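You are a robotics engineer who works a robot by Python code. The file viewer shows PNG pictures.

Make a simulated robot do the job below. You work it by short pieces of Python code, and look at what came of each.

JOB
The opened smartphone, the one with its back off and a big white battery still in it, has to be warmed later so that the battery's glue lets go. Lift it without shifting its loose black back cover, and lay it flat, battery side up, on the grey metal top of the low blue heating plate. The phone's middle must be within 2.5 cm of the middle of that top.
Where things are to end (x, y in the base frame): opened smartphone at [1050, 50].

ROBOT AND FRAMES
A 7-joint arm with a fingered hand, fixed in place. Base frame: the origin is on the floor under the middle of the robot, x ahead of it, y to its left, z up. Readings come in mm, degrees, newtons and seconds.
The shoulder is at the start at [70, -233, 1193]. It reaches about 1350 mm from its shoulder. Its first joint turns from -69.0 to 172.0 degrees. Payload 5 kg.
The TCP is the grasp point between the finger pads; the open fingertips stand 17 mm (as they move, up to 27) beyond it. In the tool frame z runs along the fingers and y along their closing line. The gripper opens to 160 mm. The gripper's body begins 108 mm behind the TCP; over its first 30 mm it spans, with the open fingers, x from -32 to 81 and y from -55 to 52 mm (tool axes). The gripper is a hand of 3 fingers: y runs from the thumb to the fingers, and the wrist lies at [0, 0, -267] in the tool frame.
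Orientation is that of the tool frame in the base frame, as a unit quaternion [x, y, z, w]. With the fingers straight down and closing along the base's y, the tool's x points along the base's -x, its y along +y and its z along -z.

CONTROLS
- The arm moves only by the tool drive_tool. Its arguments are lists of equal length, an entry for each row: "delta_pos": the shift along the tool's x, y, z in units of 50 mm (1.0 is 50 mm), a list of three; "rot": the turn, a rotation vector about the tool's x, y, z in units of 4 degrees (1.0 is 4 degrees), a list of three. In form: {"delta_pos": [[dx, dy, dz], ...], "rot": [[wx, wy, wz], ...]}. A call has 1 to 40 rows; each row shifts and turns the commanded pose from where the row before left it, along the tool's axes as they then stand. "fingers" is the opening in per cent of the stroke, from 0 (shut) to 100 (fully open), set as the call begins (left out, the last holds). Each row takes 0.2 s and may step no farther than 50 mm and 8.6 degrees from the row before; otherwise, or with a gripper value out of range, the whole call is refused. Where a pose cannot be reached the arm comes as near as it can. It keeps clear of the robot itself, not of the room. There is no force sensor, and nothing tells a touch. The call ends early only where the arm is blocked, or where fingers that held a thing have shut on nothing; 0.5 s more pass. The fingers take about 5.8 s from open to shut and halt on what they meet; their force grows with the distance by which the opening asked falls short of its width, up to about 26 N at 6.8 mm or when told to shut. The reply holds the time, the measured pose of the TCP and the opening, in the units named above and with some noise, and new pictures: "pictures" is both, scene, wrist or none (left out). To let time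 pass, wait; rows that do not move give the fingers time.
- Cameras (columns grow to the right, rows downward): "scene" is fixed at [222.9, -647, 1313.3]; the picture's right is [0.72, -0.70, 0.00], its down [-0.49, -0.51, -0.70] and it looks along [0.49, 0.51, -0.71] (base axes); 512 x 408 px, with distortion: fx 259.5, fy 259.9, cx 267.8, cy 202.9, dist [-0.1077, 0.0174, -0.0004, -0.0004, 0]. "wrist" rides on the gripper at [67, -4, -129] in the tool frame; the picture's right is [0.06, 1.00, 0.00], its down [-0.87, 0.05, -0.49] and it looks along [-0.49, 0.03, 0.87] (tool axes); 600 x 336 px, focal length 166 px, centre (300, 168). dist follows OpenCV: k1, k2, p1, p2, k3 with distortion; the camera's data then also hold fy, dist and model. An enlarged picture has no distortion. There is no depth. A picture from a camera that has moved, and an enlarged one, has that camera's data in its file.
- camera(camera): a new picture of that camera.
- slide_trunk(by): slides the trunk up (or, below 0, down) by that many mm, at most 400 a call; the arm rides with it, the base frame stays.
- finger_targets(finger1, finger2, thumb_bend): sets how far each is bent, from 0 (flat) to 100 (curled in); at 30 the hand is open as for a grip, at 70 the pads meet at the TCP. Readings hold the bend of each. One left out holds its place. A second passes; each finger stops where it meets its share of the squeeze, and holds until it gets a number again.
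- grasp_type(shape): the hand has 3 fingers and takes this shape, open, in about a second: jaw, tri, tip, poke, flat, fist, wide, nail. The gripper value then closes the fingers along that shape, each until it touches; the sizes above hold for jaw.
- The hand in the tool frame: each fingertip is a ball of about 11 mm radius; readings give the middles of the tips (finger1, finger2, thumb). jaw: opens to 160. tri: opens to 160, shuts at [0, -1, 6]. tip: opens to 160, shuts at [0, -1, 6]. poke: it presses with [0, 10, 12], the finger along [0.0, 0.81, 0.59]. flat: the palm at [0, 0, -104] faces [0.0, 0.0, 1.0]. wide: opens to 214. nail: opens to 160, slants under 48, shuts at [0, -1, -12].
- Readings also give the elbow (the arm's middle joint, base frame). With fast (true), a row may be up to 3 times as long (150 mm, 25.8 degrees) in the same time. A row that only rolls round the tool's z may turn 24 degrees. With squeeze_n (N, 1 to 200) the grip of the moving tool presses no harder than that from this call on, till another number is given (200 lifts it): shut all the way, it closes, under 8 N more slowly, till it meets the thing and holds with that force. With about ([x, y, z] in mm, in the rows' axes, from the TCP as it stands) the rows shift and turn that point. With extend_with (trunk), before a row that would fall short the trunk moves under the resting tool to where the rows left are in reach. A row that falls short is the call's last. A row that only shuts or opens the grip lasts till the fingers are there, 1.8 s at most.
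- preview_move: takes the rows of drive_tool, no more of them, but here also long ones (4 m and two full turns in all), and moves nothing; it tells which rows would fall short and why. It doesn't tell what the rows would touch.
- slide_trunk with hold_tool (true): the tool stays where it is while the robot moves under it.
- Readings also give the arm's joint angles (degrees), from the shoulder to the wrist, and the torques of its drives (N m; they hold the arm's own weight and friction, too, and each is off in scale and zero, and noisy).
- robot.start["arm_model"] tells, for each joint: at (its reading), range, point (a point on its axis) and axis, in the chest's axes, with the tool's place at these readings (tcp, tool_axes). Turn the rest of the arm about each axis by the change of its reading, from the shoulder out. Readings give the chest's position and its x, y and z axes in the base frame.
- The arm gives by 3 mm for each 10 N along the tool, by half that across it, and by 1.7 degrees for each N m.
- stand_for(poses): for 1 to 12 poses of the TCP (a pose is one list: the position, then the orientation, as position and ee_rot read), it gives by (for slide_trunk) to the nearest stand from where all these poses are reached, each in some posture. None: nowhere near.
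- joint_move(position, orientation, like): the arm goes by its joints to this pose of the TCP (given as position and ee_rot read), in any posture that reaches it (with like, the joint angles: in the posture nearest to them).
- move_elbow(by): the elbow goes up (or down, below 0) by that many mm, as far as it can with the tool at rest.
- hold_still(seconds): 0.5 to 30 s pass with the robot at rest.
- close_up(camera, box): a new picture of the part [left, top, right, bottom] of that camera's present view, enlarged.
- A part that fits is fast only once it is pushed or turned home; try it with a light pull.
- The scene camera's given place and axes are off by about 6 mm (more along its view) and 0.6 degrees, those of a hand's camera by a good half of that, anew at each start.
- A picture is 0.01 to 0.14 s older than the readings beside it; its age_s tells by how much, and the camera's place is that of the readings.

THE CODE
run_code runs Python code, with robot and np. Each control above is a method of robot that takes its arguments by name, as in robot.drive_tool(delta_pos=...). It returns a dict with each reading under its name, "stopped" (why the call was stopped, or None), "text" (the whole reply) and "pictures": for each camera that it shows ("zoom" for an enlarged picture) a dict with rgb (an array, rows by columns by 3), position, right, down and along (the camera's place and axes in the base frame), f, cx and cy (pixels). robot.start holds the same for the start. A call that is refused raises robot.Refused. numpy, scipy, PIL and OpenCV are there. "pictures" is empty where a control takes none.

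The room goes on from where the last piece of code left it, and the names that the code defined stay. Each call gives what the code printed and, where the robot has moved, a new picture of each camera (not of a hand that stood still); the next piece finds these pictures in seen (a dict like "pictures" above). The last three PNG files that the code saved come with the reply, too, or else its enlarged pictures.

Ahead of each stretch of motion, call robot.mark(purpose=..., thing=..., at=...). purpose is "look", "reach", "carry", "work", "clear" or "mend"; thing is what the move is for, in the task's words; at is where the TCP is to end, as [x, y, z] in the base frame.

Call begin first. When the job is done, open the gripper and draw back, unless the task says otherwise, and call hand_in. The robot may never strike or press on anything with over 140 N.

Request:
begin()

```text
The code runs in /workdir/runs/start0.
time: 0.0
position: [606.6, 337.1, 978.7]
ee_rot: [0.0, 1.0, -0.001, -0.001]
gripper_width: 159.8
shape: jaw
bend: [30.0, 30.0, 30.0]
fingertips: [[15.2, 89.9, 6.9], [-15.0, 90.2, 7.2], [0.2, -92.1, 4.9]]
joint angles: [110.4, -10.7, -94.8, 88.0, -82.0, 20.1, 99.3]
joint torques: [43.92, 4.56, 22.07, -11.27, -0.43, -0.57, 0.24]
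elbow: [582.0, -93.0, 1375.2]
trunk travel left (down, up): [-583.0, 357.0]
chest position: [4.9, -0.8, 1193.4]
chest axes: [[1.0, -0.0002, -0.0046], [0.0002, 1.0, 0.0001], [0.0046, -0.0001, 1.0]]
at 0 s; pictures: scene, wrist
```

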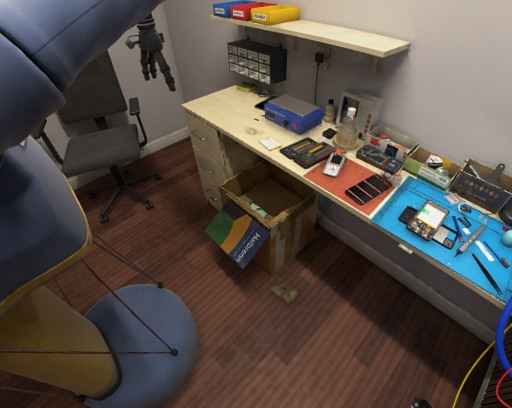

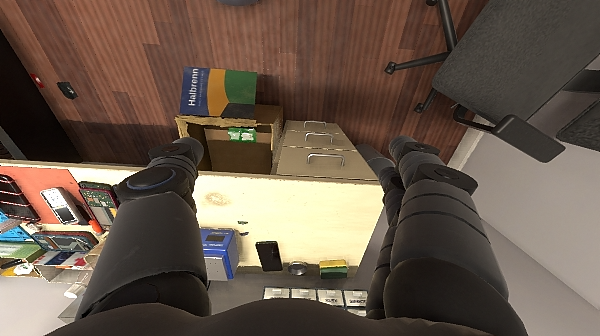

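```python
import numpy as np, cv2
from PIL import Image
print(robot.start.keys())
print(robot.start['arm_model'])
for k,v in robot.start['pictures'].items():
    print(k,{a:b for a,b in v.items() if a!='rgb'})
z1=robot.close_up(camera='scene',box=[385,180,475,260])
z2=robot.close_up(camera='scene',box=[250,80,340,150])
z3=robot.close_up(camera='scene',box=[330,120,512,300])
print(z1['text'])
for z in (z1,z2,z3):
    print({a:b for a,b in z['pictures']['zoom'].items() if a!='rgb'}, z['pictures']['zoom']['rgb'].shape)
```

```text
dict_keys(['stopped', 'text', 'time', 'position', 'ee_rot', 'gripper_width', 'shape', 'bend', 'fingertips', 'joint angles', 'joint torques', 'elbow', 'trunk travel left (down, up)', 'chest position', 'chest axes', 'pictures', 'arm_model'])
{'at': [110.35, -10.73, -94.8, 88.02, -82.0, 20.07, 99.33], 'range': [[-66.0, 170.0], [-23.0, 147.0], [-147.0, 147.0], [2.0, 144.0], [-84.0, 84.0], [-115.0, 115.0], [-172.0, 172.0]], 'point': [[64.6, -145.1, 0.9], [64.6, -233.1, 0.9], [219.5, -201.7, 59.1], [575.6, -91.6, 189.7], [562.8, 331.9, 147.0], [595.4, 337.1, 58.8], [595.9, 337.1, 3.8]], 'axis': [[0.0, -1.0, 0.0001], [0.352, -0.0001, -0.936], [0.9196, 0.1862, 0.3459], [-0.3654, 0.0824, 0.9272], [0.9241, 0.1522, 0.3506], [-0.162, 0.9868, -0.0014], [0.0082, -0.0001, -1.0]], 'slides': [False, False, False, False, False, False, False], 'tcp': [597.6, 337.1, -207.9], 'tool_axes': [[-1.0, 0.0001, -0.0082], [0.0001, 1.0, -0.0001], [0.0082, -0.0001, -1.0]]}
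scene {'position': array([ 222.9, -647. , 1313.3]), 'right': array([ 0.719 , -0.6951,  0.    ]), 'down': array([-0.4938, -0.5108, -0.7037]), 'along': array([ 0.4891,  0.506 , -0.7105]), 'f': 259.5, 'cx': 267.8, 'cy': 202.9, 'fy': 259.9, 'dist': array([-0.1077,  0.0174, -0.0004, -0.0004,  0.    ]), 'model': 'radial', 'age_s': 0.031}
wrist {'position': array([ 539.9,  332.4, 1108.7]), 'right': array([-0.0612,  0.9981,  0.001 ]), 'down': array([0.8698, 0.0528, 0.4906]), 'along': array([ 0.4896,  0.0308, -0.8714]), 'f': 166.4, 'cx': 300.0, 'cy': 168.0, 'age_s': 0.048}
4.74 times; it has an f, cx and cy of its own
{'position': array([ 222.9, -647. , 1313.3]), 'right': array([ 0.719 , -0.6951,  0.    ]), 'down': array([-0.4938, -0.5108, -0.7037]), 'along': array([ 0.4891,  0.506 , -0.7105]), 'f': 1230.8, 'cx': -560.7, 'cy': 116.2, 'age_s': 0.031} (410, 512, 3)
{'position': array([ 222.9, -647. , 1313.3]), 'right': array([ 0.719 , -0.6951,  0.    ]), 'down': array([-0.4938, -0.5108, -0.7037]), 'along': array([ 0.4891,  0.506 , -0.7105]), 'f': 1429.5, 'cx': 100.5, 'cy': 700.2, 'age_s': 0.031} (410, 512, 3)
{'position': array([ 222.9, -647. , 1313.3]), 'right': array([ 0.719 , -0.6951,  0.    ]), 'down': array([-0.4938, -0.5108, -0.7037]), 'along': array([ 0.4891,  0.506 , -0.7105]), 'f': 526.6, 'cx': -86.8, 'cy': 187.7, 'age_s': 0.031} (410, 512, 3)
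at 0 s; pictures: 002_zoom.png, 003_zoom.png, 004_zoom.png
```

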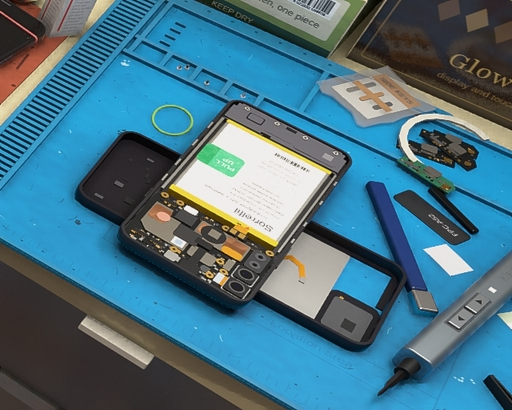

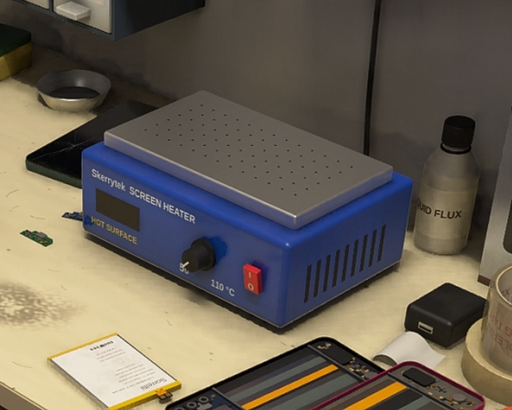

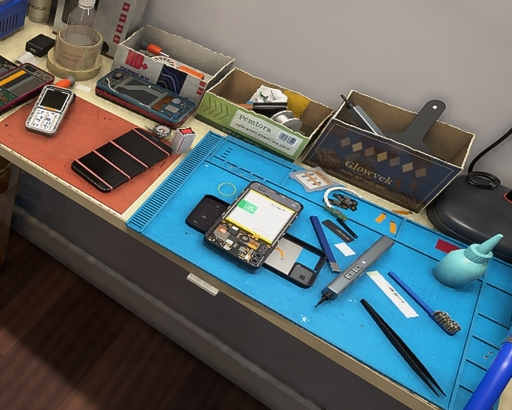

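```python
def show(pic,name,scale=2):
    im=Image.fromarray(pic['rgb']); im=im.resize((im.width*scale,im.height*scale),Image.LANCZOS); im.save(name)
a=robot.close_up(camera='scene',box=[394,194,462,254])['pictures']['zoom']
show(a,'a.png')
w1=robot.close_up(camera='wrist',box=[180,160,380,290])['pictures']['zoom']
show(w1,'w1.png')
w2=robot.close_up(camera='wrist',box=[0,150,150,290])['pictures']['zoom']
show(w2,'w2.png')
for p in (a,w1,w2): print({k:v for k,v in p.items() if k!='rgb'},p['rgb'].shape)
```

```text
{'position': array([ 222.9, -647. , 1313.3]), 'right': array([ 0.719 , -0.6951,  0.    ]), 'down': array([-0.4938, -0.5108, -0.7037]), 'along': array([ 0.4891,  0.506 , -0.7105]), 'f': 1657.7, 'cx': -822.9, 'cy': 59.7, 'age_s': 0.031} (410, 512, 3)
{'position': array([ 539.9,  332.4, 1108.7]), 'right': array([-0.0612,  0.9981,  0.001 ]), 'down': array([0.8698, 0.0528, 0.4906]), 'along': array([ 0.4896,  0.0308, -0.8714]), 'f': 430.0, 'cx': 351.7, 'cy': 20.7, 'age_s': 0.048} (336, 600, 3)
{'position': array([ 539.9,  332.4, 1108.7]), 'right': array([-0.0612,  0.9981,  0.001 ]), 'down': array([0.8698, 0.0528, 0.4906]), 'along': array([ 0.4896,  0.0308, -0.8714]), 'f': 399.3, 'cx': 720.0, 'cy': 43.2, 'age_s': 0.048} (336, 600, 3)
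at 0 s; pictures: a.png, w1.png, w2.png
```

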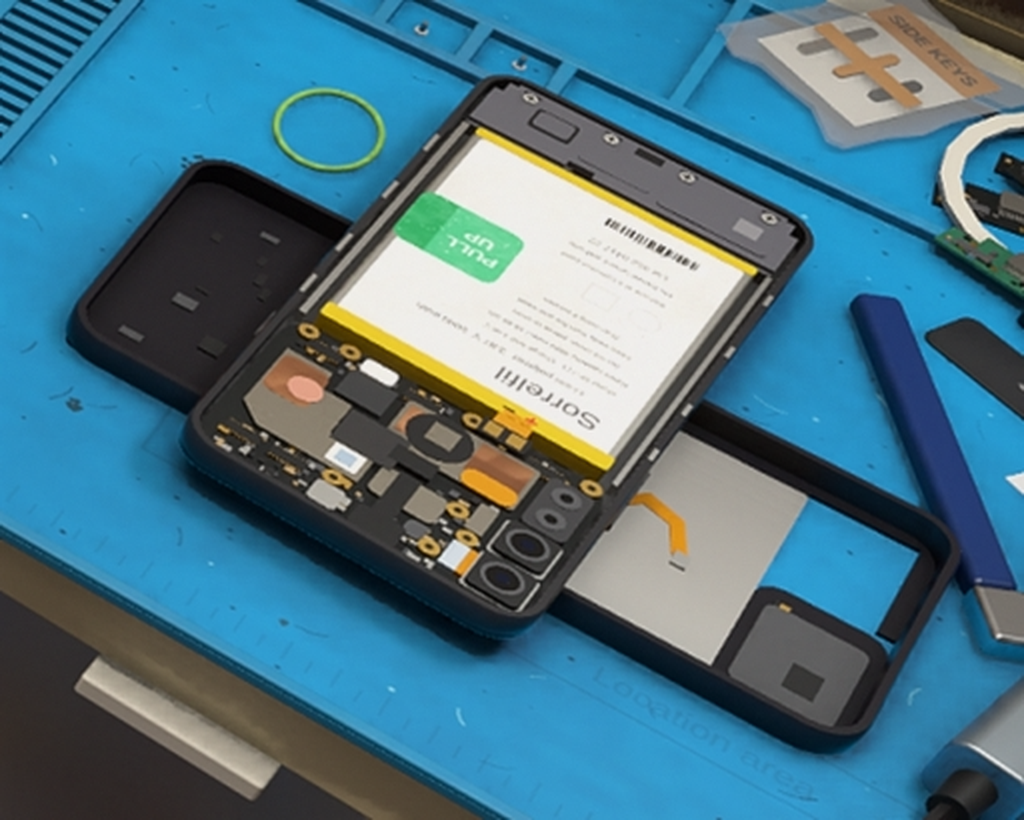

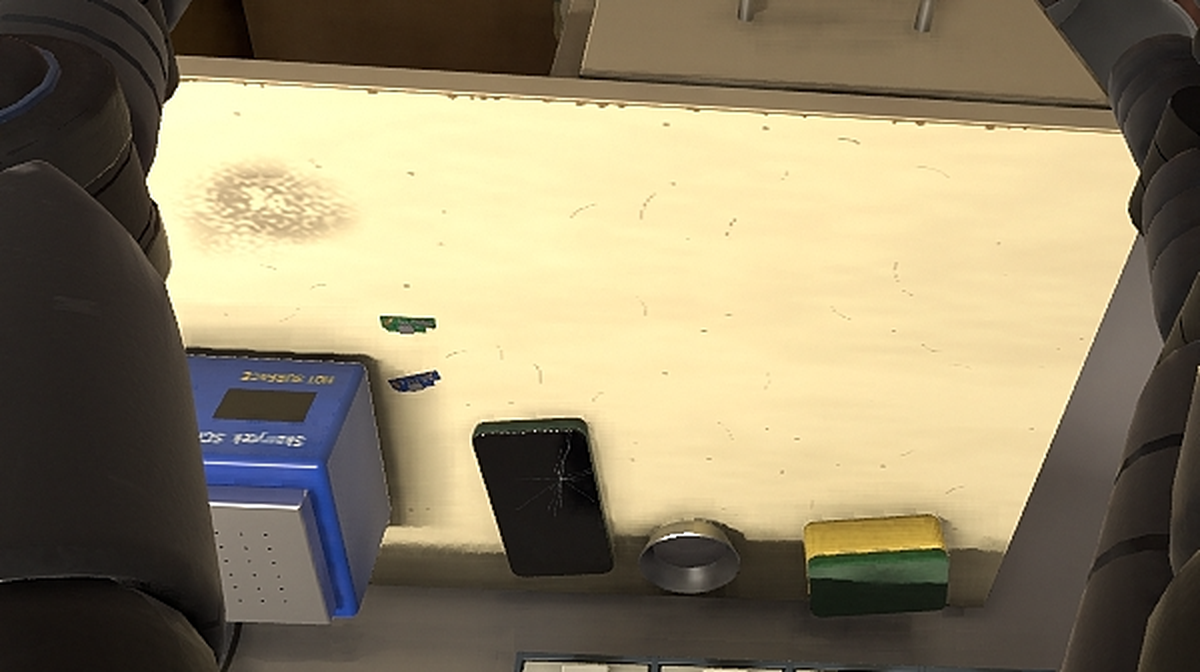

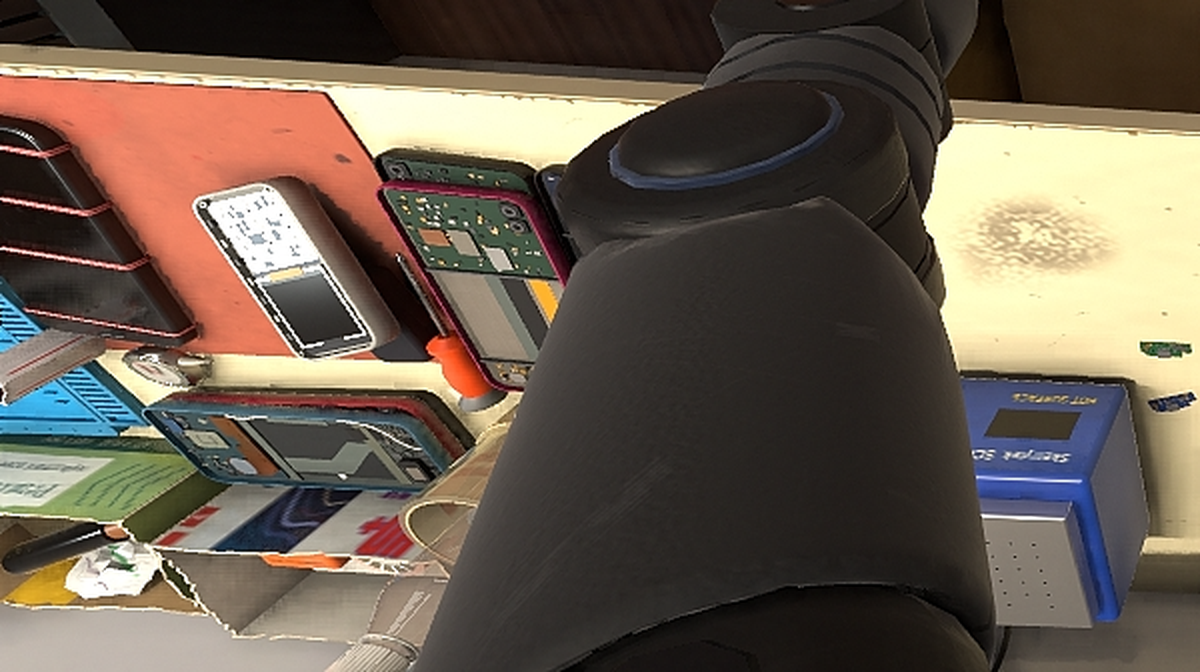

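```python
def ray(p,u,v):
    d=p['along']+p['right']*(u-p['cx'])/p['f']+p['down']*(v-p['cy'])/p.get('fy',p['f'])
    return np.array(p['position'],float),d/np.linalg.norm(d)
def onz(p,u,v,z):
    o,d=ray(p,u,v); return o+d*(z-o[2])/d[2]
def tri(*rs):
    A=np.zeros((3,3));b=np.zeros(3)
    for o,d in rs:
        M=np.eye(3)-np.outer(d,d);A+=M;b+=M@o
    x=np.linalg.solve(A,b)
    return x.round(1),[round(float(np.linalg.norm(np.cross(x-o,d))),1) for o,d in rs]
def proj(p,X):
    d=np.array(X,float)-p['position']; z=d@p['along']
    return np.array([p['cx']+p['f']*(d@p['right'])/z,p['cy']+p.get('fy',p['f'])*(d@p['down'])/z])
h=z2['pictures']['zoom']
print('green',tri(ray(h,37,238),ray(w1,408/2,324/2)))
print('blue',tri(ray(h,75,216),ray(w1,416/2,381/2)))
print('plate near-left',tri(ray(h,104,132),ray(w1,301/2,504/2)))
print('plate far-left',tri(ray(h,203,90),ray(w1,331/2,622/2)))
print('bowl',tri(ray(h,74,85),ray(w1,690/2,563/2)))
m=z3['pictures']['zoom']
print('orange',tri(ray(m,65,83),ray(w2,460/2,365/2)))
b=robot.close_up(camera='scene',box=[270,120,400,225])['pictures']['zoom']
show(b,'b.png')
c=robot.close_up(camera='scene',box=[170,0,420,200])['pictures']['zoom']
show(c,'c.png')
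show(h,'h.png')
```

```text
green (array([949.9, 180.8, 743.5]), [0.4, 0.4])
blue (array([994.7, 182.2, 747.2]), [0.1, 0.1])
plate near-left (array([992.4, 145.4, 830.3]), [0.5, 0.5])
plate far-left (array([1105.5,  144.9,  831.6]), [0.0, 0.0])
bowl (array([1162.6,  361.3,  757.2]), [0.4, 0.4])
orange (array([ 979. , -257.2,  762.3]), [6.5, 6.5])
at 0 s; pictures: b.png, c.png, h.png
```

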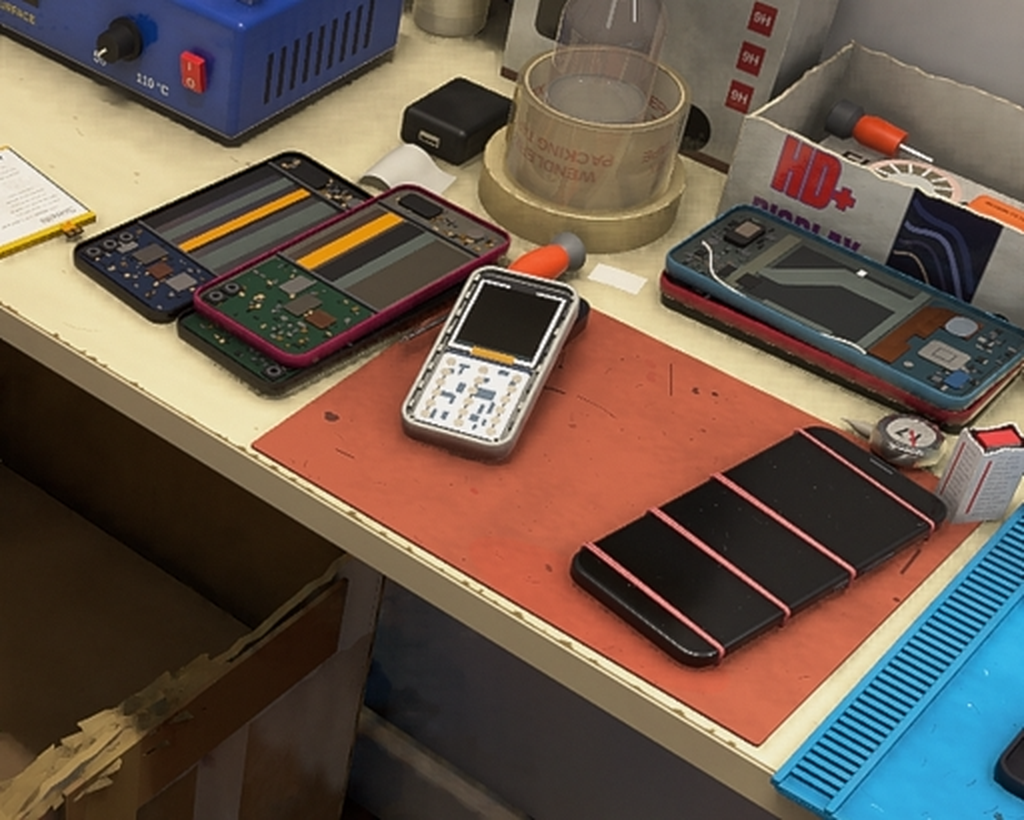

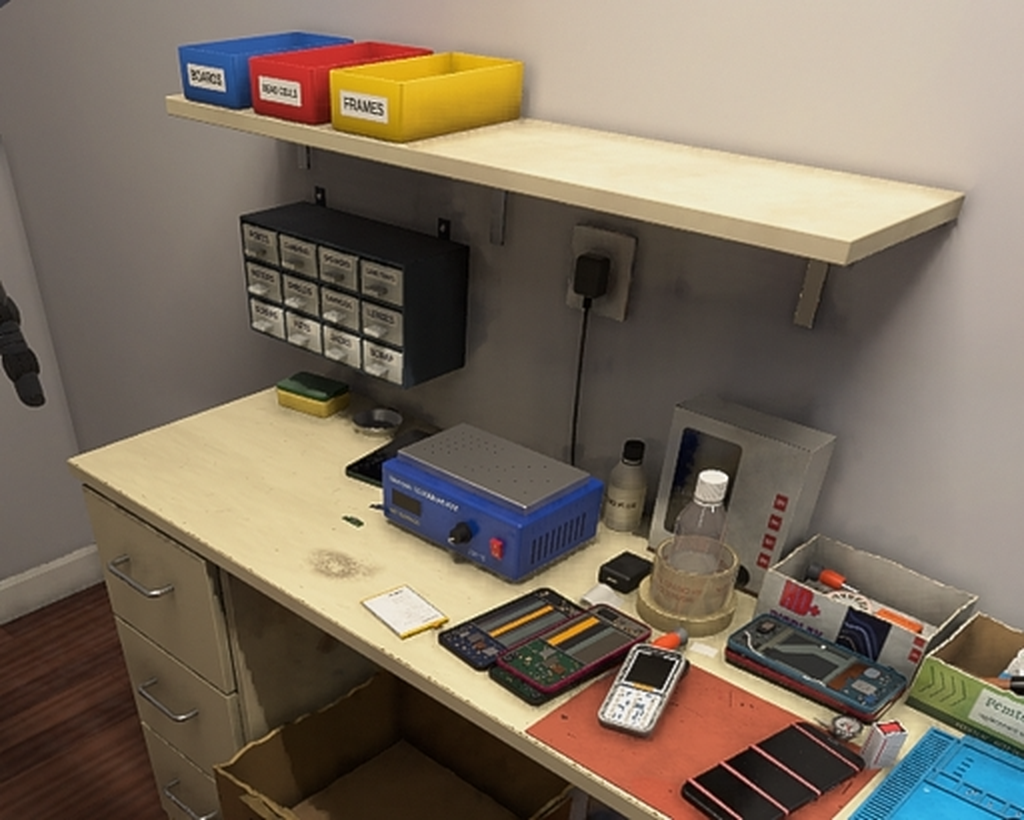

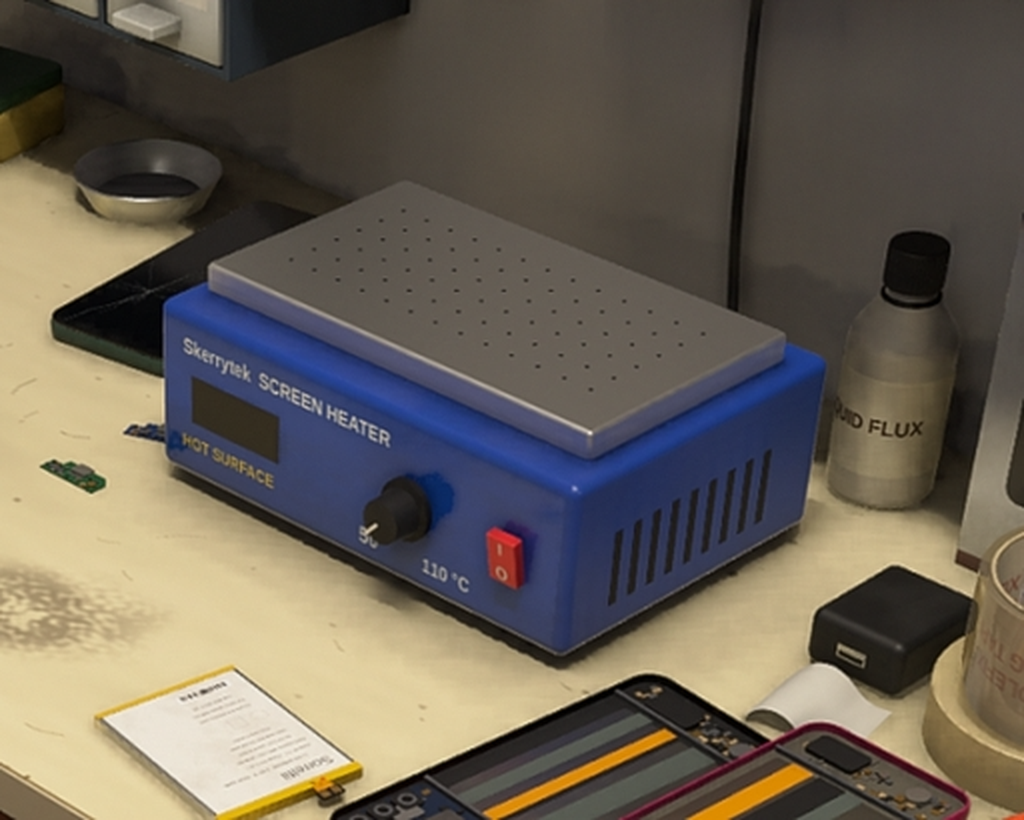

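```python
np.set_printoptions(suppress=True,precision=1)
print('mat corner',tri(ray(b,251/2,444/2),ray(w2,328/2,92/2)))
print('mat spot',tri(ray(b,331/2,416/2),ray(w2,343/2,158/2)))
print('band end',tri(ray(b,587/2,546/2),ray(w2,67/2,147/2)))
for uv in [(208,264),(405,180),(786,333),(591,433)]: print('plate',onz(h,uv[0]/2,uv[1]/2,830))
print('table corners',onz(c,68/2,460/2,743),onz(c,277/2,387/2,743))
def onx(p,u,v,x):
    o,d=ray(p,u,v); return o+d*(x-o[0])/d[0]
print('table back', onz(w1,985/2,605/2,743), onz(w1,450/2,588/2,743),'front',onz(w1,300/2,87/2,743),onz(w1,1000/2,128/2,743))
for X in (1220,1250,1280):
    s=onx(c,965/2,193/2,X); print('shelf back right top',s,'front right',onz(c,850/2,241/2,s[2]),'front left',onz(c,166/2,97/2,s[2]))
for z in (755,762,770):
    P=[onz(a,u/2,v/2,z) for u,v in [(488,66),(826,212),(528,630),(172,432)]]
    print(z,np.array(P),[np.linalg.norm(P[i]-P[(i+1)%4]).round(1) for i in range(4)],np.mean(P,0))
print('cover',[onz(a,u/2,v/2,753) for u,v in [(200,150),(62,318),(350,218),(190,395)]])
print('frame',[onz(a,u/2,v/2,753) for u,v in [(705,400),(970,530),(850,750),(562,590)]])
print('bottle base',onz(c,686/2,605/2,750)); 
print('bottle top',onx(c,712/2,475/2,1050))
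```

```text
mat corner (array([ 785.1, -235.5,  747.8]), [3.3, 3.3])
mat spot (array([ 825.6, -249.3,  749.8]), [2.8, 2.8])
band end (array([ 825. , -384.7,  755.9]), [4.9, 4.9])
plate [993.8 146.5 830. ]
plate [1108.1  147.8  830. ]
plate [1108.6  -48.5  830. ]
plate [994.6 -49.5 830. ]
table corners [788.  579.8 743. ] [1157.2  583.7  743. ]
table back [1231.7  593.4  743. ] [1232.6  182.3  743. ] front [783.9 144.5 743. ] [787.4 501.7 743. ]
shelf back right top [1220.  -302.2 1120.7] front right [1014.6 -305.9 1120.7] front left [1009.8  557.7 1120.7]
shelf back right top [1250.  -291.8 1114.9] front right [1038.5 -295.6 1114.9] front left [1033.5  594.  1114.9]
shelf back right top [1280.  -281.5 1109.2] front right [1062.3 -285.4 1109.2] front left [1057.2  630.2 1109.2]
755 [[ 989.3 -593.6  755. ]
 [ 996.2 -667.3  755. ]
 [ 825.9 -666.4  755. ]
 [ 824.3 -591.9  755. ]] [np.float64(74.0), np.float64(170.3), np.float64(74.5), np.float64(165.1)] [ 908.9 -629.8  755. ]
762 [[ 979.7 -594.3  762. ]
 [ 986.5 -667.   762. ]
 [ 818.4 -666.1  762. ]
 [ 816.7 -592.6  762. ]] [np.float64(73.0), np.float64(168.2), np.float64(73.6), np.float64(163.0)] [ 900.3 -630.   762. ]
770 [[ 968.7 -595.   770. ]
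 [ 975.4 -666.7  770. ]
 [ 809.7 -665.9  770. ]
 [ 808.1 -593.3  770. ]] [np.float64(72.0), np.float64(165.7), np.float64(72.5), np.float64(160.6)] [ 890.5 -630.2  770. ]
cover [array([ 914.4, -557.7,  753. ]), array([ 840.7, -559.6,  753. ]), array([ 917.9, -591.6,  753. ]), array([ 839.4, -589.7,  753. ])]
frame [array([ 919.3, -668.9,  753. ]), array([ 922. , -721.2,  753. ]), array([ 844.3, -722.9,  753. ]), array([ 843.6, -667.3,  753. ])]
bottle base [1075.4 -218.7  750. ]
bottle top [1050.  -225.1  905.9]
at 0 s; pictures: none, as the robot has not moved
```

```python
hd=robot.close_up(camera='scene',box=[105,0,205,100])['pictures']['zoom']; show(hd,'hd.png')
w3=robot.close_up(camera='wrist',box=[200,250,400,336])['pictures']['zoom']; show(w3,'w3.png')
cb=robot.close_up(camera='scene',box=[220,25,340,120])['pictures']['zoom']; show(cb,'cb.png')
```

```text
at 0 s; pictures: hd.png, w3.png, cb.png
```

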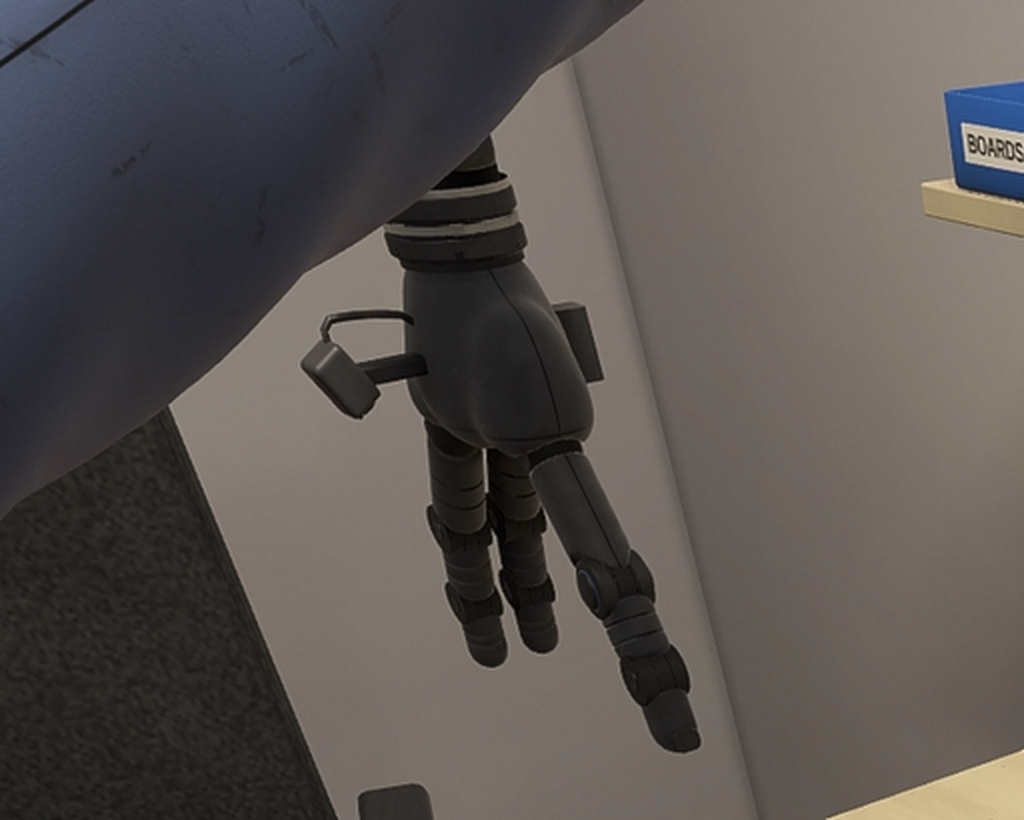

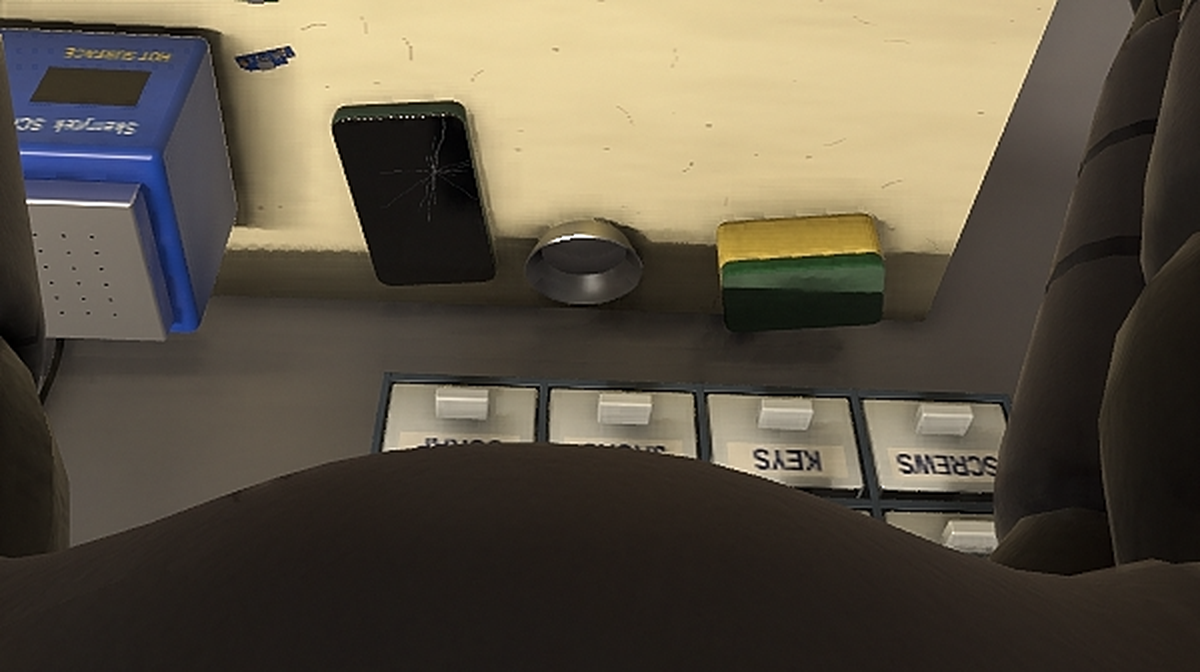

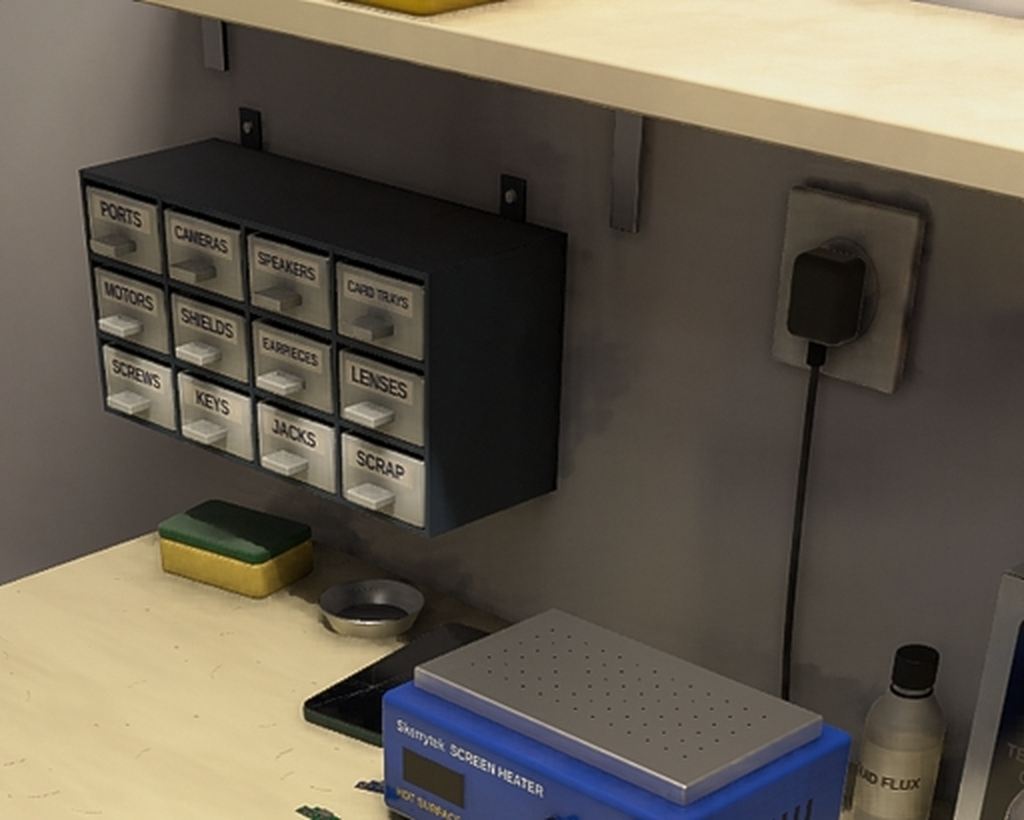

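```python
from scipy.spatial.transform import Rotation as R, Slerp
X,_=r=tri(ray(cb,432/2,536/2),ray(w3,386/2,373/2)); print(r,'back',onz(cb,556/2,489/2,X[2]))
X2,_=r=tri(ray(cb,104/2,410/2),ray(w3,1008/2,396/2)); print(r)
for nm,uv in dict(f=(850,241),fb=(846,265)).items(): print(nm,onx(c,uv[0]/2,uv[1]/2,1020))
# hand check
for t in robot.start['fingertips']:
    P=np.array(robot.start['position'])+R.from_quat(robot.start['ee_rot']).apply(t); print(P,proj(hd,P)*2)
e1=robot.close_up(camera='scene',box=[396,203,426,233])['pictures']['zoom']
e2=robot.close_up(camera='scene',box=[420,222,458,252])['pictures']['zoom']
def showg(pic,name,scale=2,g=0.55):
    x=(255*(pic['rgb']/255.)**g).astype(np.uint8)
    im=Image.fromarray(x); im=im.resize((im.width*scale,im.height*scale),Image.LANCZOS); im.save(name)
showg(e1,'e1.png');showg(e2,'e2.png');showg(a,'a.png')
print(e1['f'],e2['f'])
R0=R.from_quat([0,1,0,0])
def ori(tilt,yaw=0): return R.from_euler('z',yaw,degrees=True)*R.from_euler('y',-tilt,degrees=True)*R0
print(ori(12).as_matrix().round(2).tolist())
q=ori(12).as_quat().tolist()
print(robot.stand_for(poses=[[875,-630,780]+q,[875,-630,900]+q,[900,-200,920]+q,[1015,50,856]+q])['text'])
```

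```text
(array([1116.5,  257.4,  839.2]), [0.2, 0.2]) back [1227.1  257.6  839.2]
(array([1119.3,  583.6,  837.5]), [2.2, 2.2])
f [1020.  -303.6 1119.4]
fb [1020.  -305.9 1104.2]
[591.4 427.  971.7] [469.8 640.4]
[621.6 427.3 971.3] [521.7 627.7]
[606.4 245.  974. ] [657.2 720.1]
3330.8 2960.7
[[-0.98, 0.0, 0.21], [0.0, 1.0, 0.0], [-0.21, 0.0, -0.98]]
by: 0.0
at 0 s; pictures: scene, wrist, e1.png, e2.png, a.png
```

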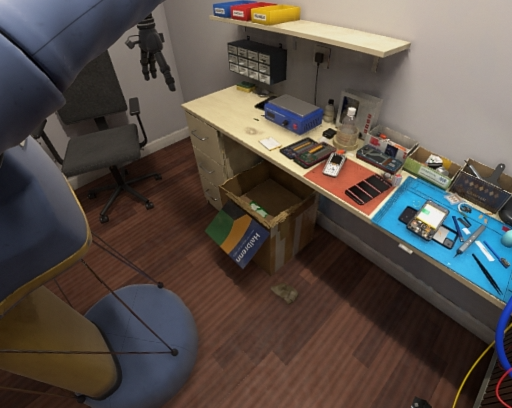

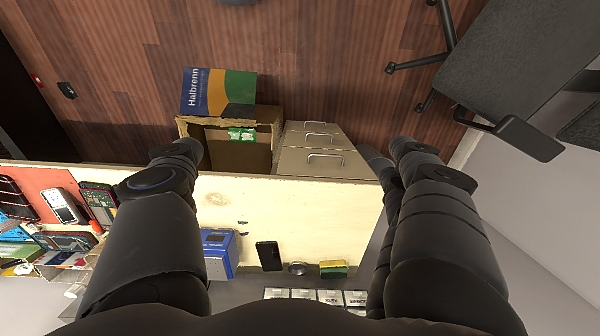

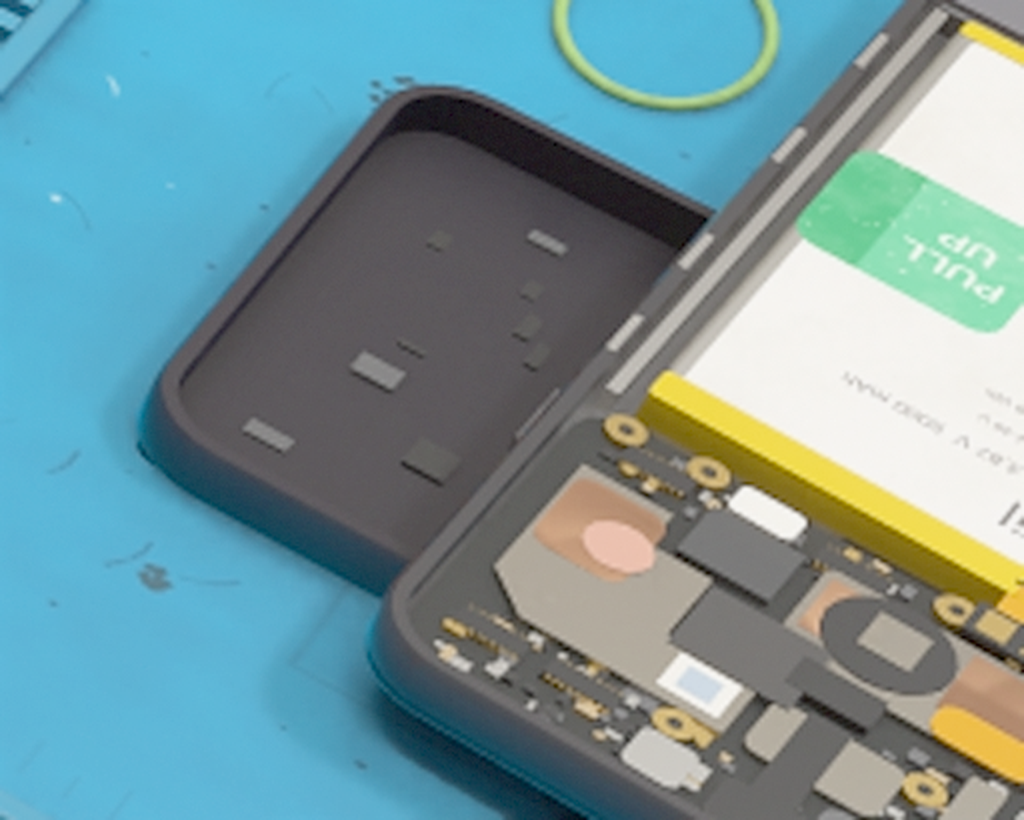

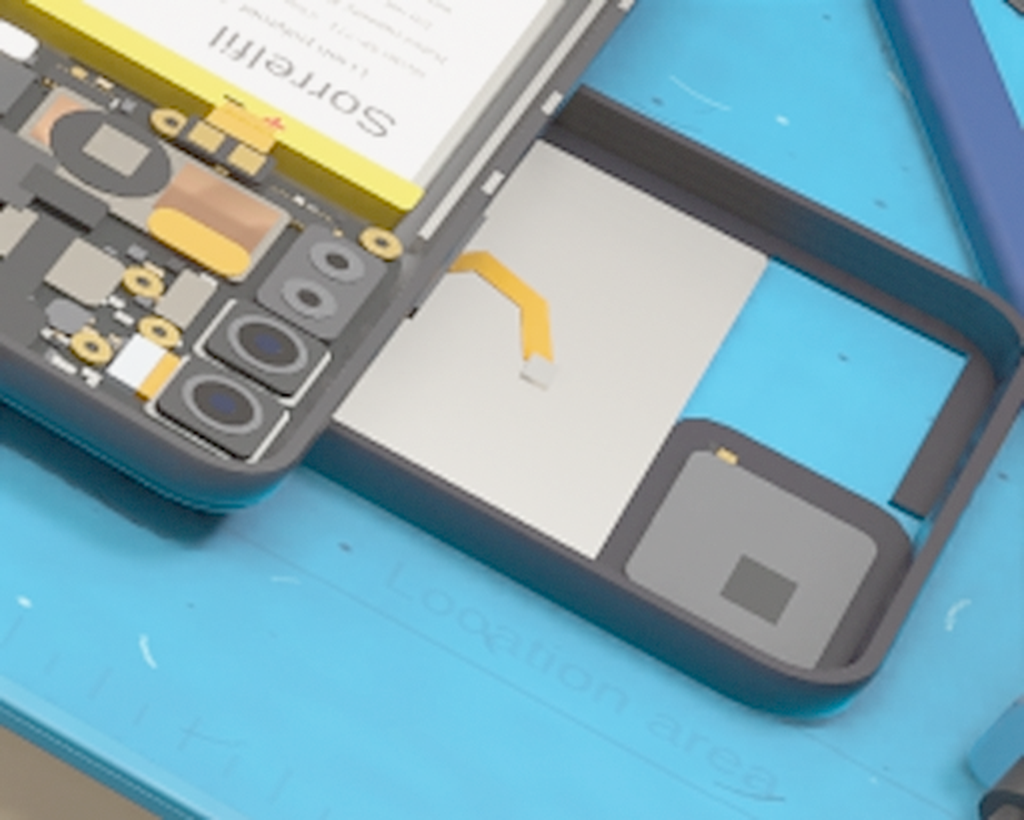

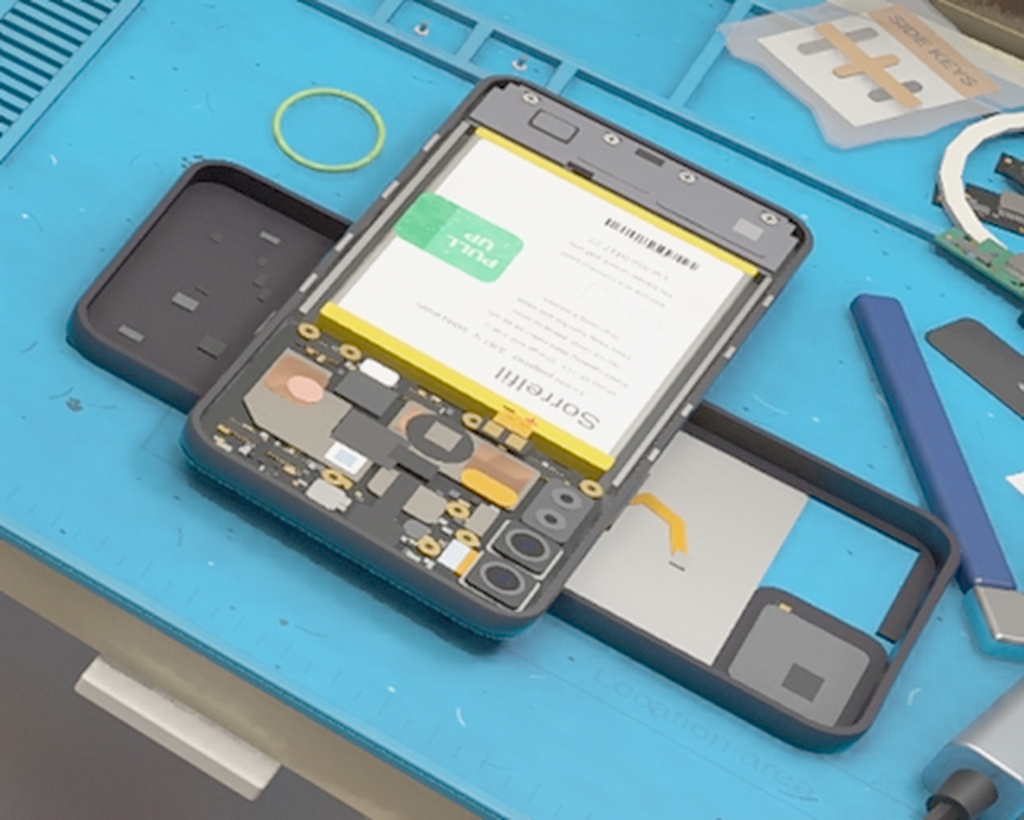

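```python
state=robot.start
def cur(): return np.array(state['position'],float),R.from_quat(state['ee_rot'])
def rows_from(poses,p0,r0):
    dp=[];dr=[]
    for p,r in poses:
        dp.append((r0.inv().apply(np.array(p)-p0)/50).tolist())
        dr.append(((r0.inv()*r).as_rotvec(degrees=True)/4).tolist())
        p0,r0=np.array(p,float),r
    return dict(delta_pos=dp,rot=dr)
def prof(n,ramp):
    v=np.array([min(1,(i+.7)/ramp,(n-i-.3)/ramp) for i in range(n)]); return np.cumsum(v)/v.sum()
def line(p1,r1,n,ramp=3,start=None):
    p0,r0=start or cur(); sl=Slerp([0,1],R.concatenate([r0,r1]))
    return rows_from([(p0+(np.array(p1)-p0)*s,sl(min(s,1))) for s in prof(n,ramp)],p0,r0)
rows=line([865,-630,850],ori(11),25,4)
print(np.abs(np.linalg.norm(rows['delta_pos'],axis=1)).max())
print(robot.preview_move(**rows)['text'])
full=rows_from([([865,-630,850],ori(11)),([872,-630,778],ori(11)),([872,-630,890],ori(11)),([880,-150,900],ori(11)),([1010,50,890],ori(11)),([1010,50,855],ori(11))],*cur())
print(robot.preview_move(**full)['text'])
```

```text
0.943238697312779
every row is in reach
fingertips at the last pose, as now bent (base frame): [[851.0, -540.0, 840.0], [880.0, -540.0, 846.0], [865.0, -722.0, 844.0]]
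every row is in reach
fingertips at the last pose, as now bent (base frame): [[996.0, 140.0, 846.0], [1025.0, 140.0, 852.0], [1010.0, -42.0, 851.0]]
at 0 s; pictures: scene, wrist
```

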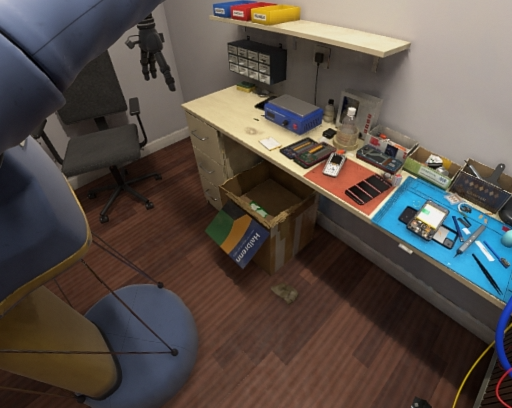

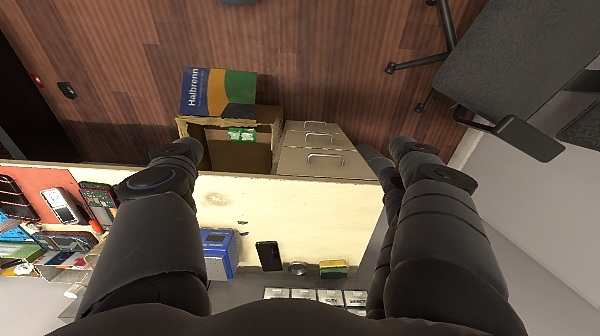

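```python
robot.mark(purpose='reach',thing='opened smartphone',at=[865,-630,850])
state=robot.drive_tool(**rows,fingers=55,pictures='both'); print(state['text'])
s1=state
p1w=robot.close_up(camera='wrist',box=[190,90,410,250])['pictures']['zoom']; showg(p1w,'p1w.png',g=0.8)
p1s=robot.close_up(camera='scene',box=[380,0,512,250])['pictures']['zoom']; showg(p1s,'p1s.png',g=0.7)
p1f=robot.close_up(camera='scene',box=[395,150,485,250])['pictures']['zoom']; showg(p1f,'p1f.png',g=0.7)
```

```text
time: 6.2
position: [863.6, -630.2, 849.0]
ee_rot: [-0.001, 0.995, 0.003, 0.096]
gripper_width: 87.8
shape: jaw
bend: [48.0, 48.0, 48.0]
fingertips: [[14.7, 54.2, 5.9], [-14.9, 54.1, 5.3], [0.1, -55.7, 5.0]]
joint angles: [111.7, 58.5, -123.7, 80.0, -66.4, 9.5, 21.9]
joint torques: [41.26, -11.48, 23.02, -9.03, -0.05, -0.78, 0.33]
elbow: [375.9, -696.0, 1291.9]
joints allow a turn about the tool's z of: [150.0, -200.0]
trunk travel left (down, up): [-583.0, 357.0]
chest position: [4.7, -5.9, 1192.6]
chest axes: [[1.0, 0.0, -0.0043], [0.0, 1.0, 0.0058], [0.0043, -0.0058, 1.0]]
at 6 s; pictures: scene, wrist, p1w.png, p1s.png, p1f.png
```

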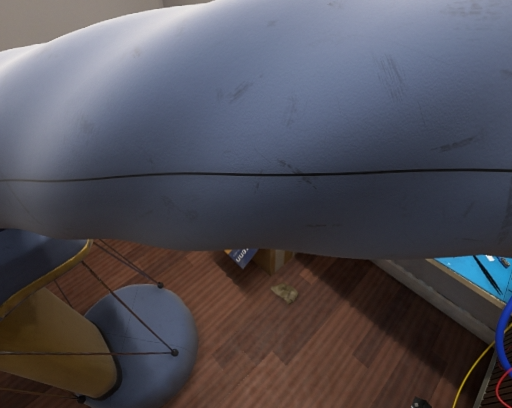

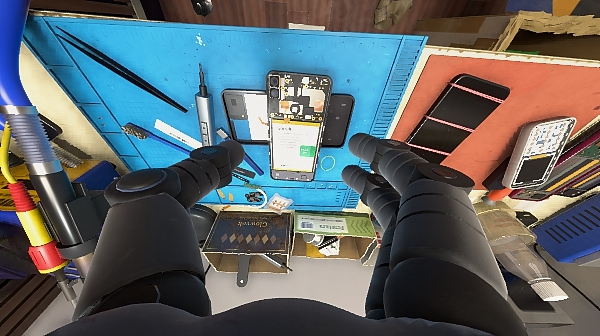

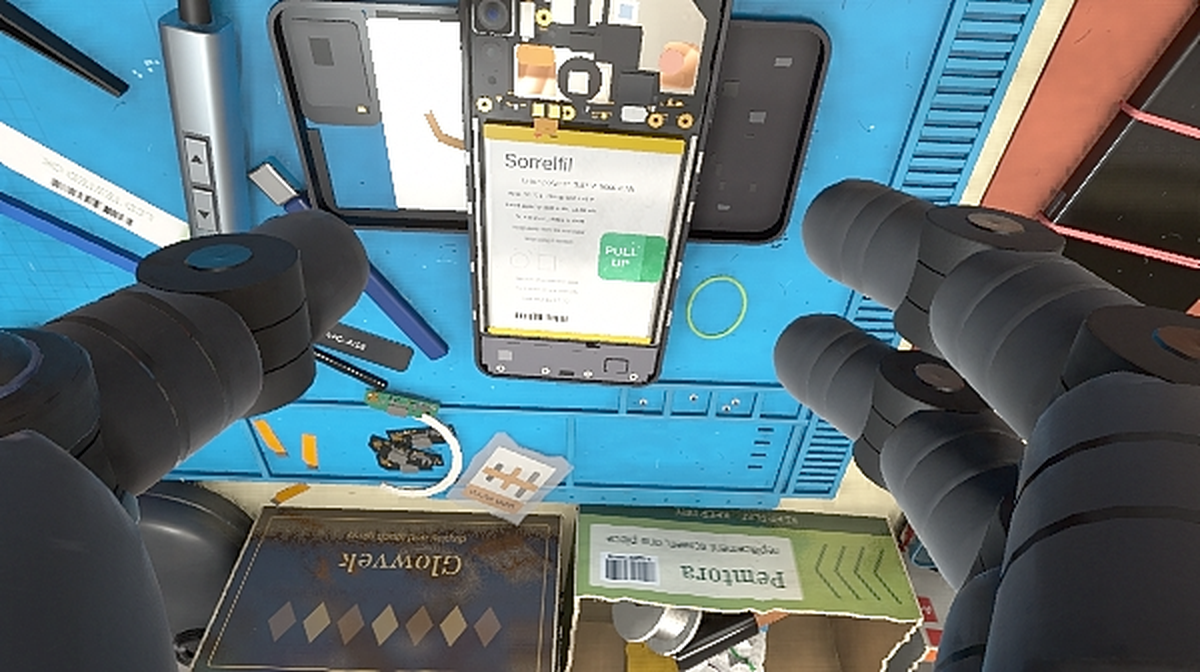

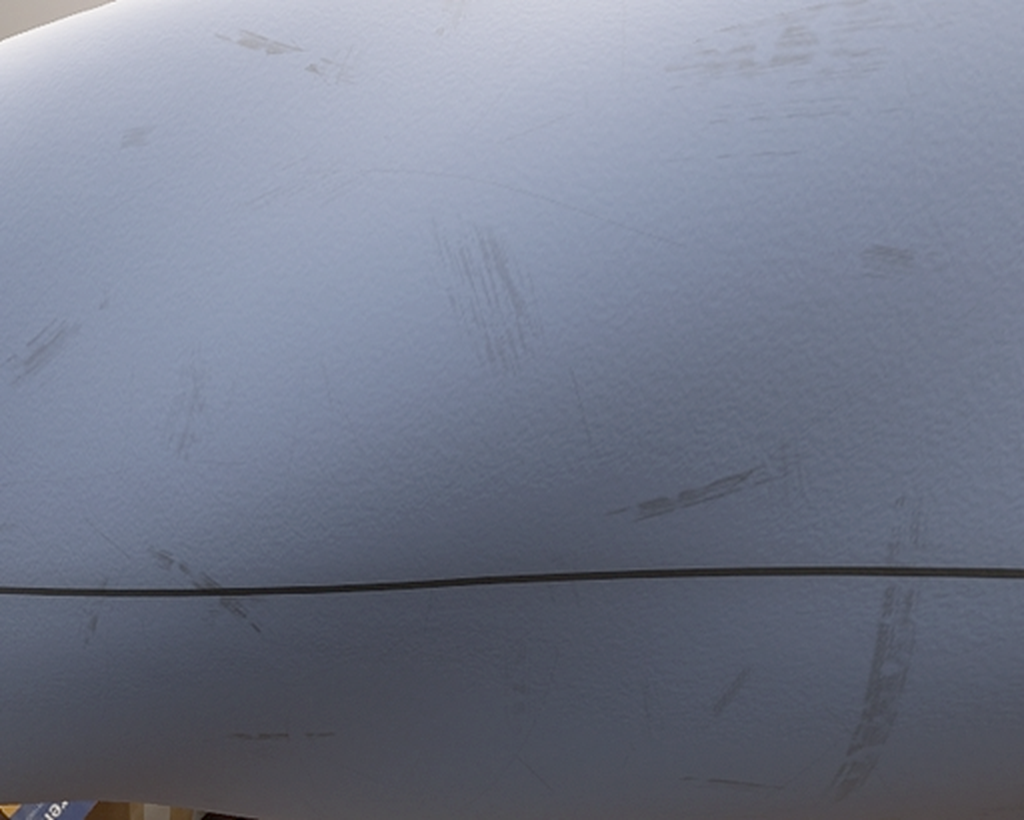

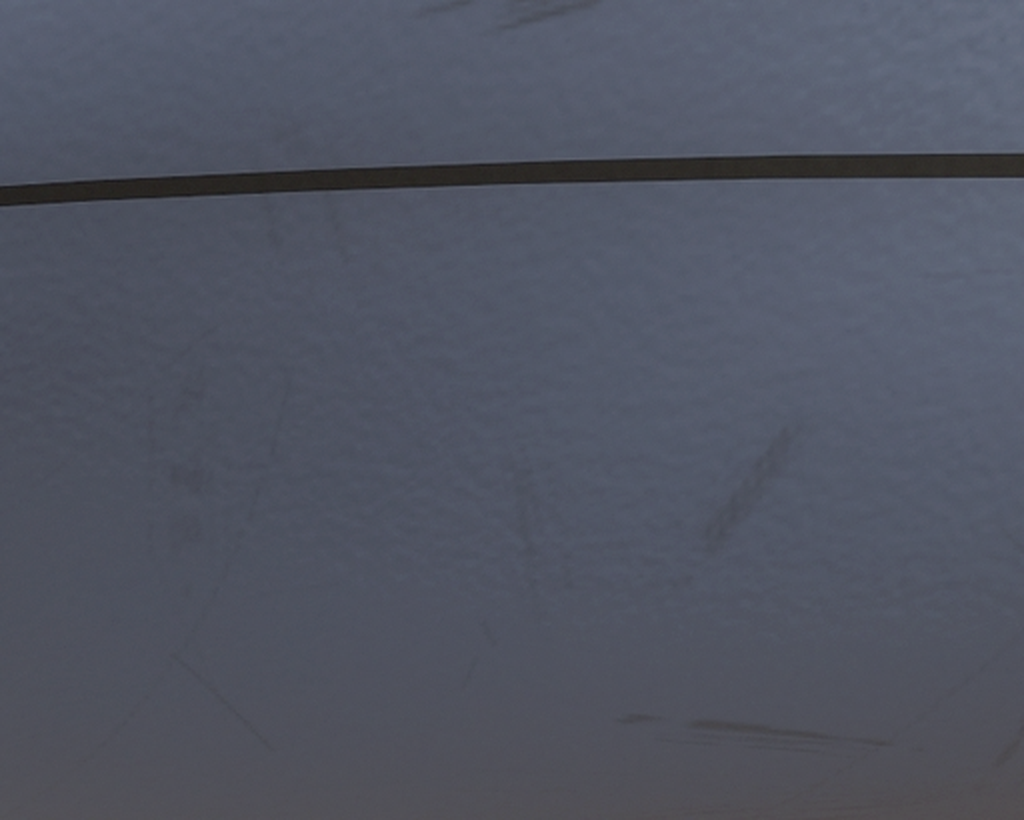

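```python
A1=robot.close_up(camera='wrist',box=[210,62,370,190])['pictures']['zoom']; showg(A1,'A1.png',g=0.8)
A2=robot.close_up(camera='wrist',box=[390,40,600,200])['pictures']['zoom']; showg(A2,'A2.png',g=0.8)
A3=robot.close_up(camera='wrist',box=[460,160,600,310])['pictures']['zoom']; showg(A3,'A3.png',g=0.8)
print(A1['f'],A2['f'],A3['f'],p1w['f'])
```

```text
436.7 349.4 372.7 349.4
at 6 s; pictures: A1.png, A2.png, A3.png
```

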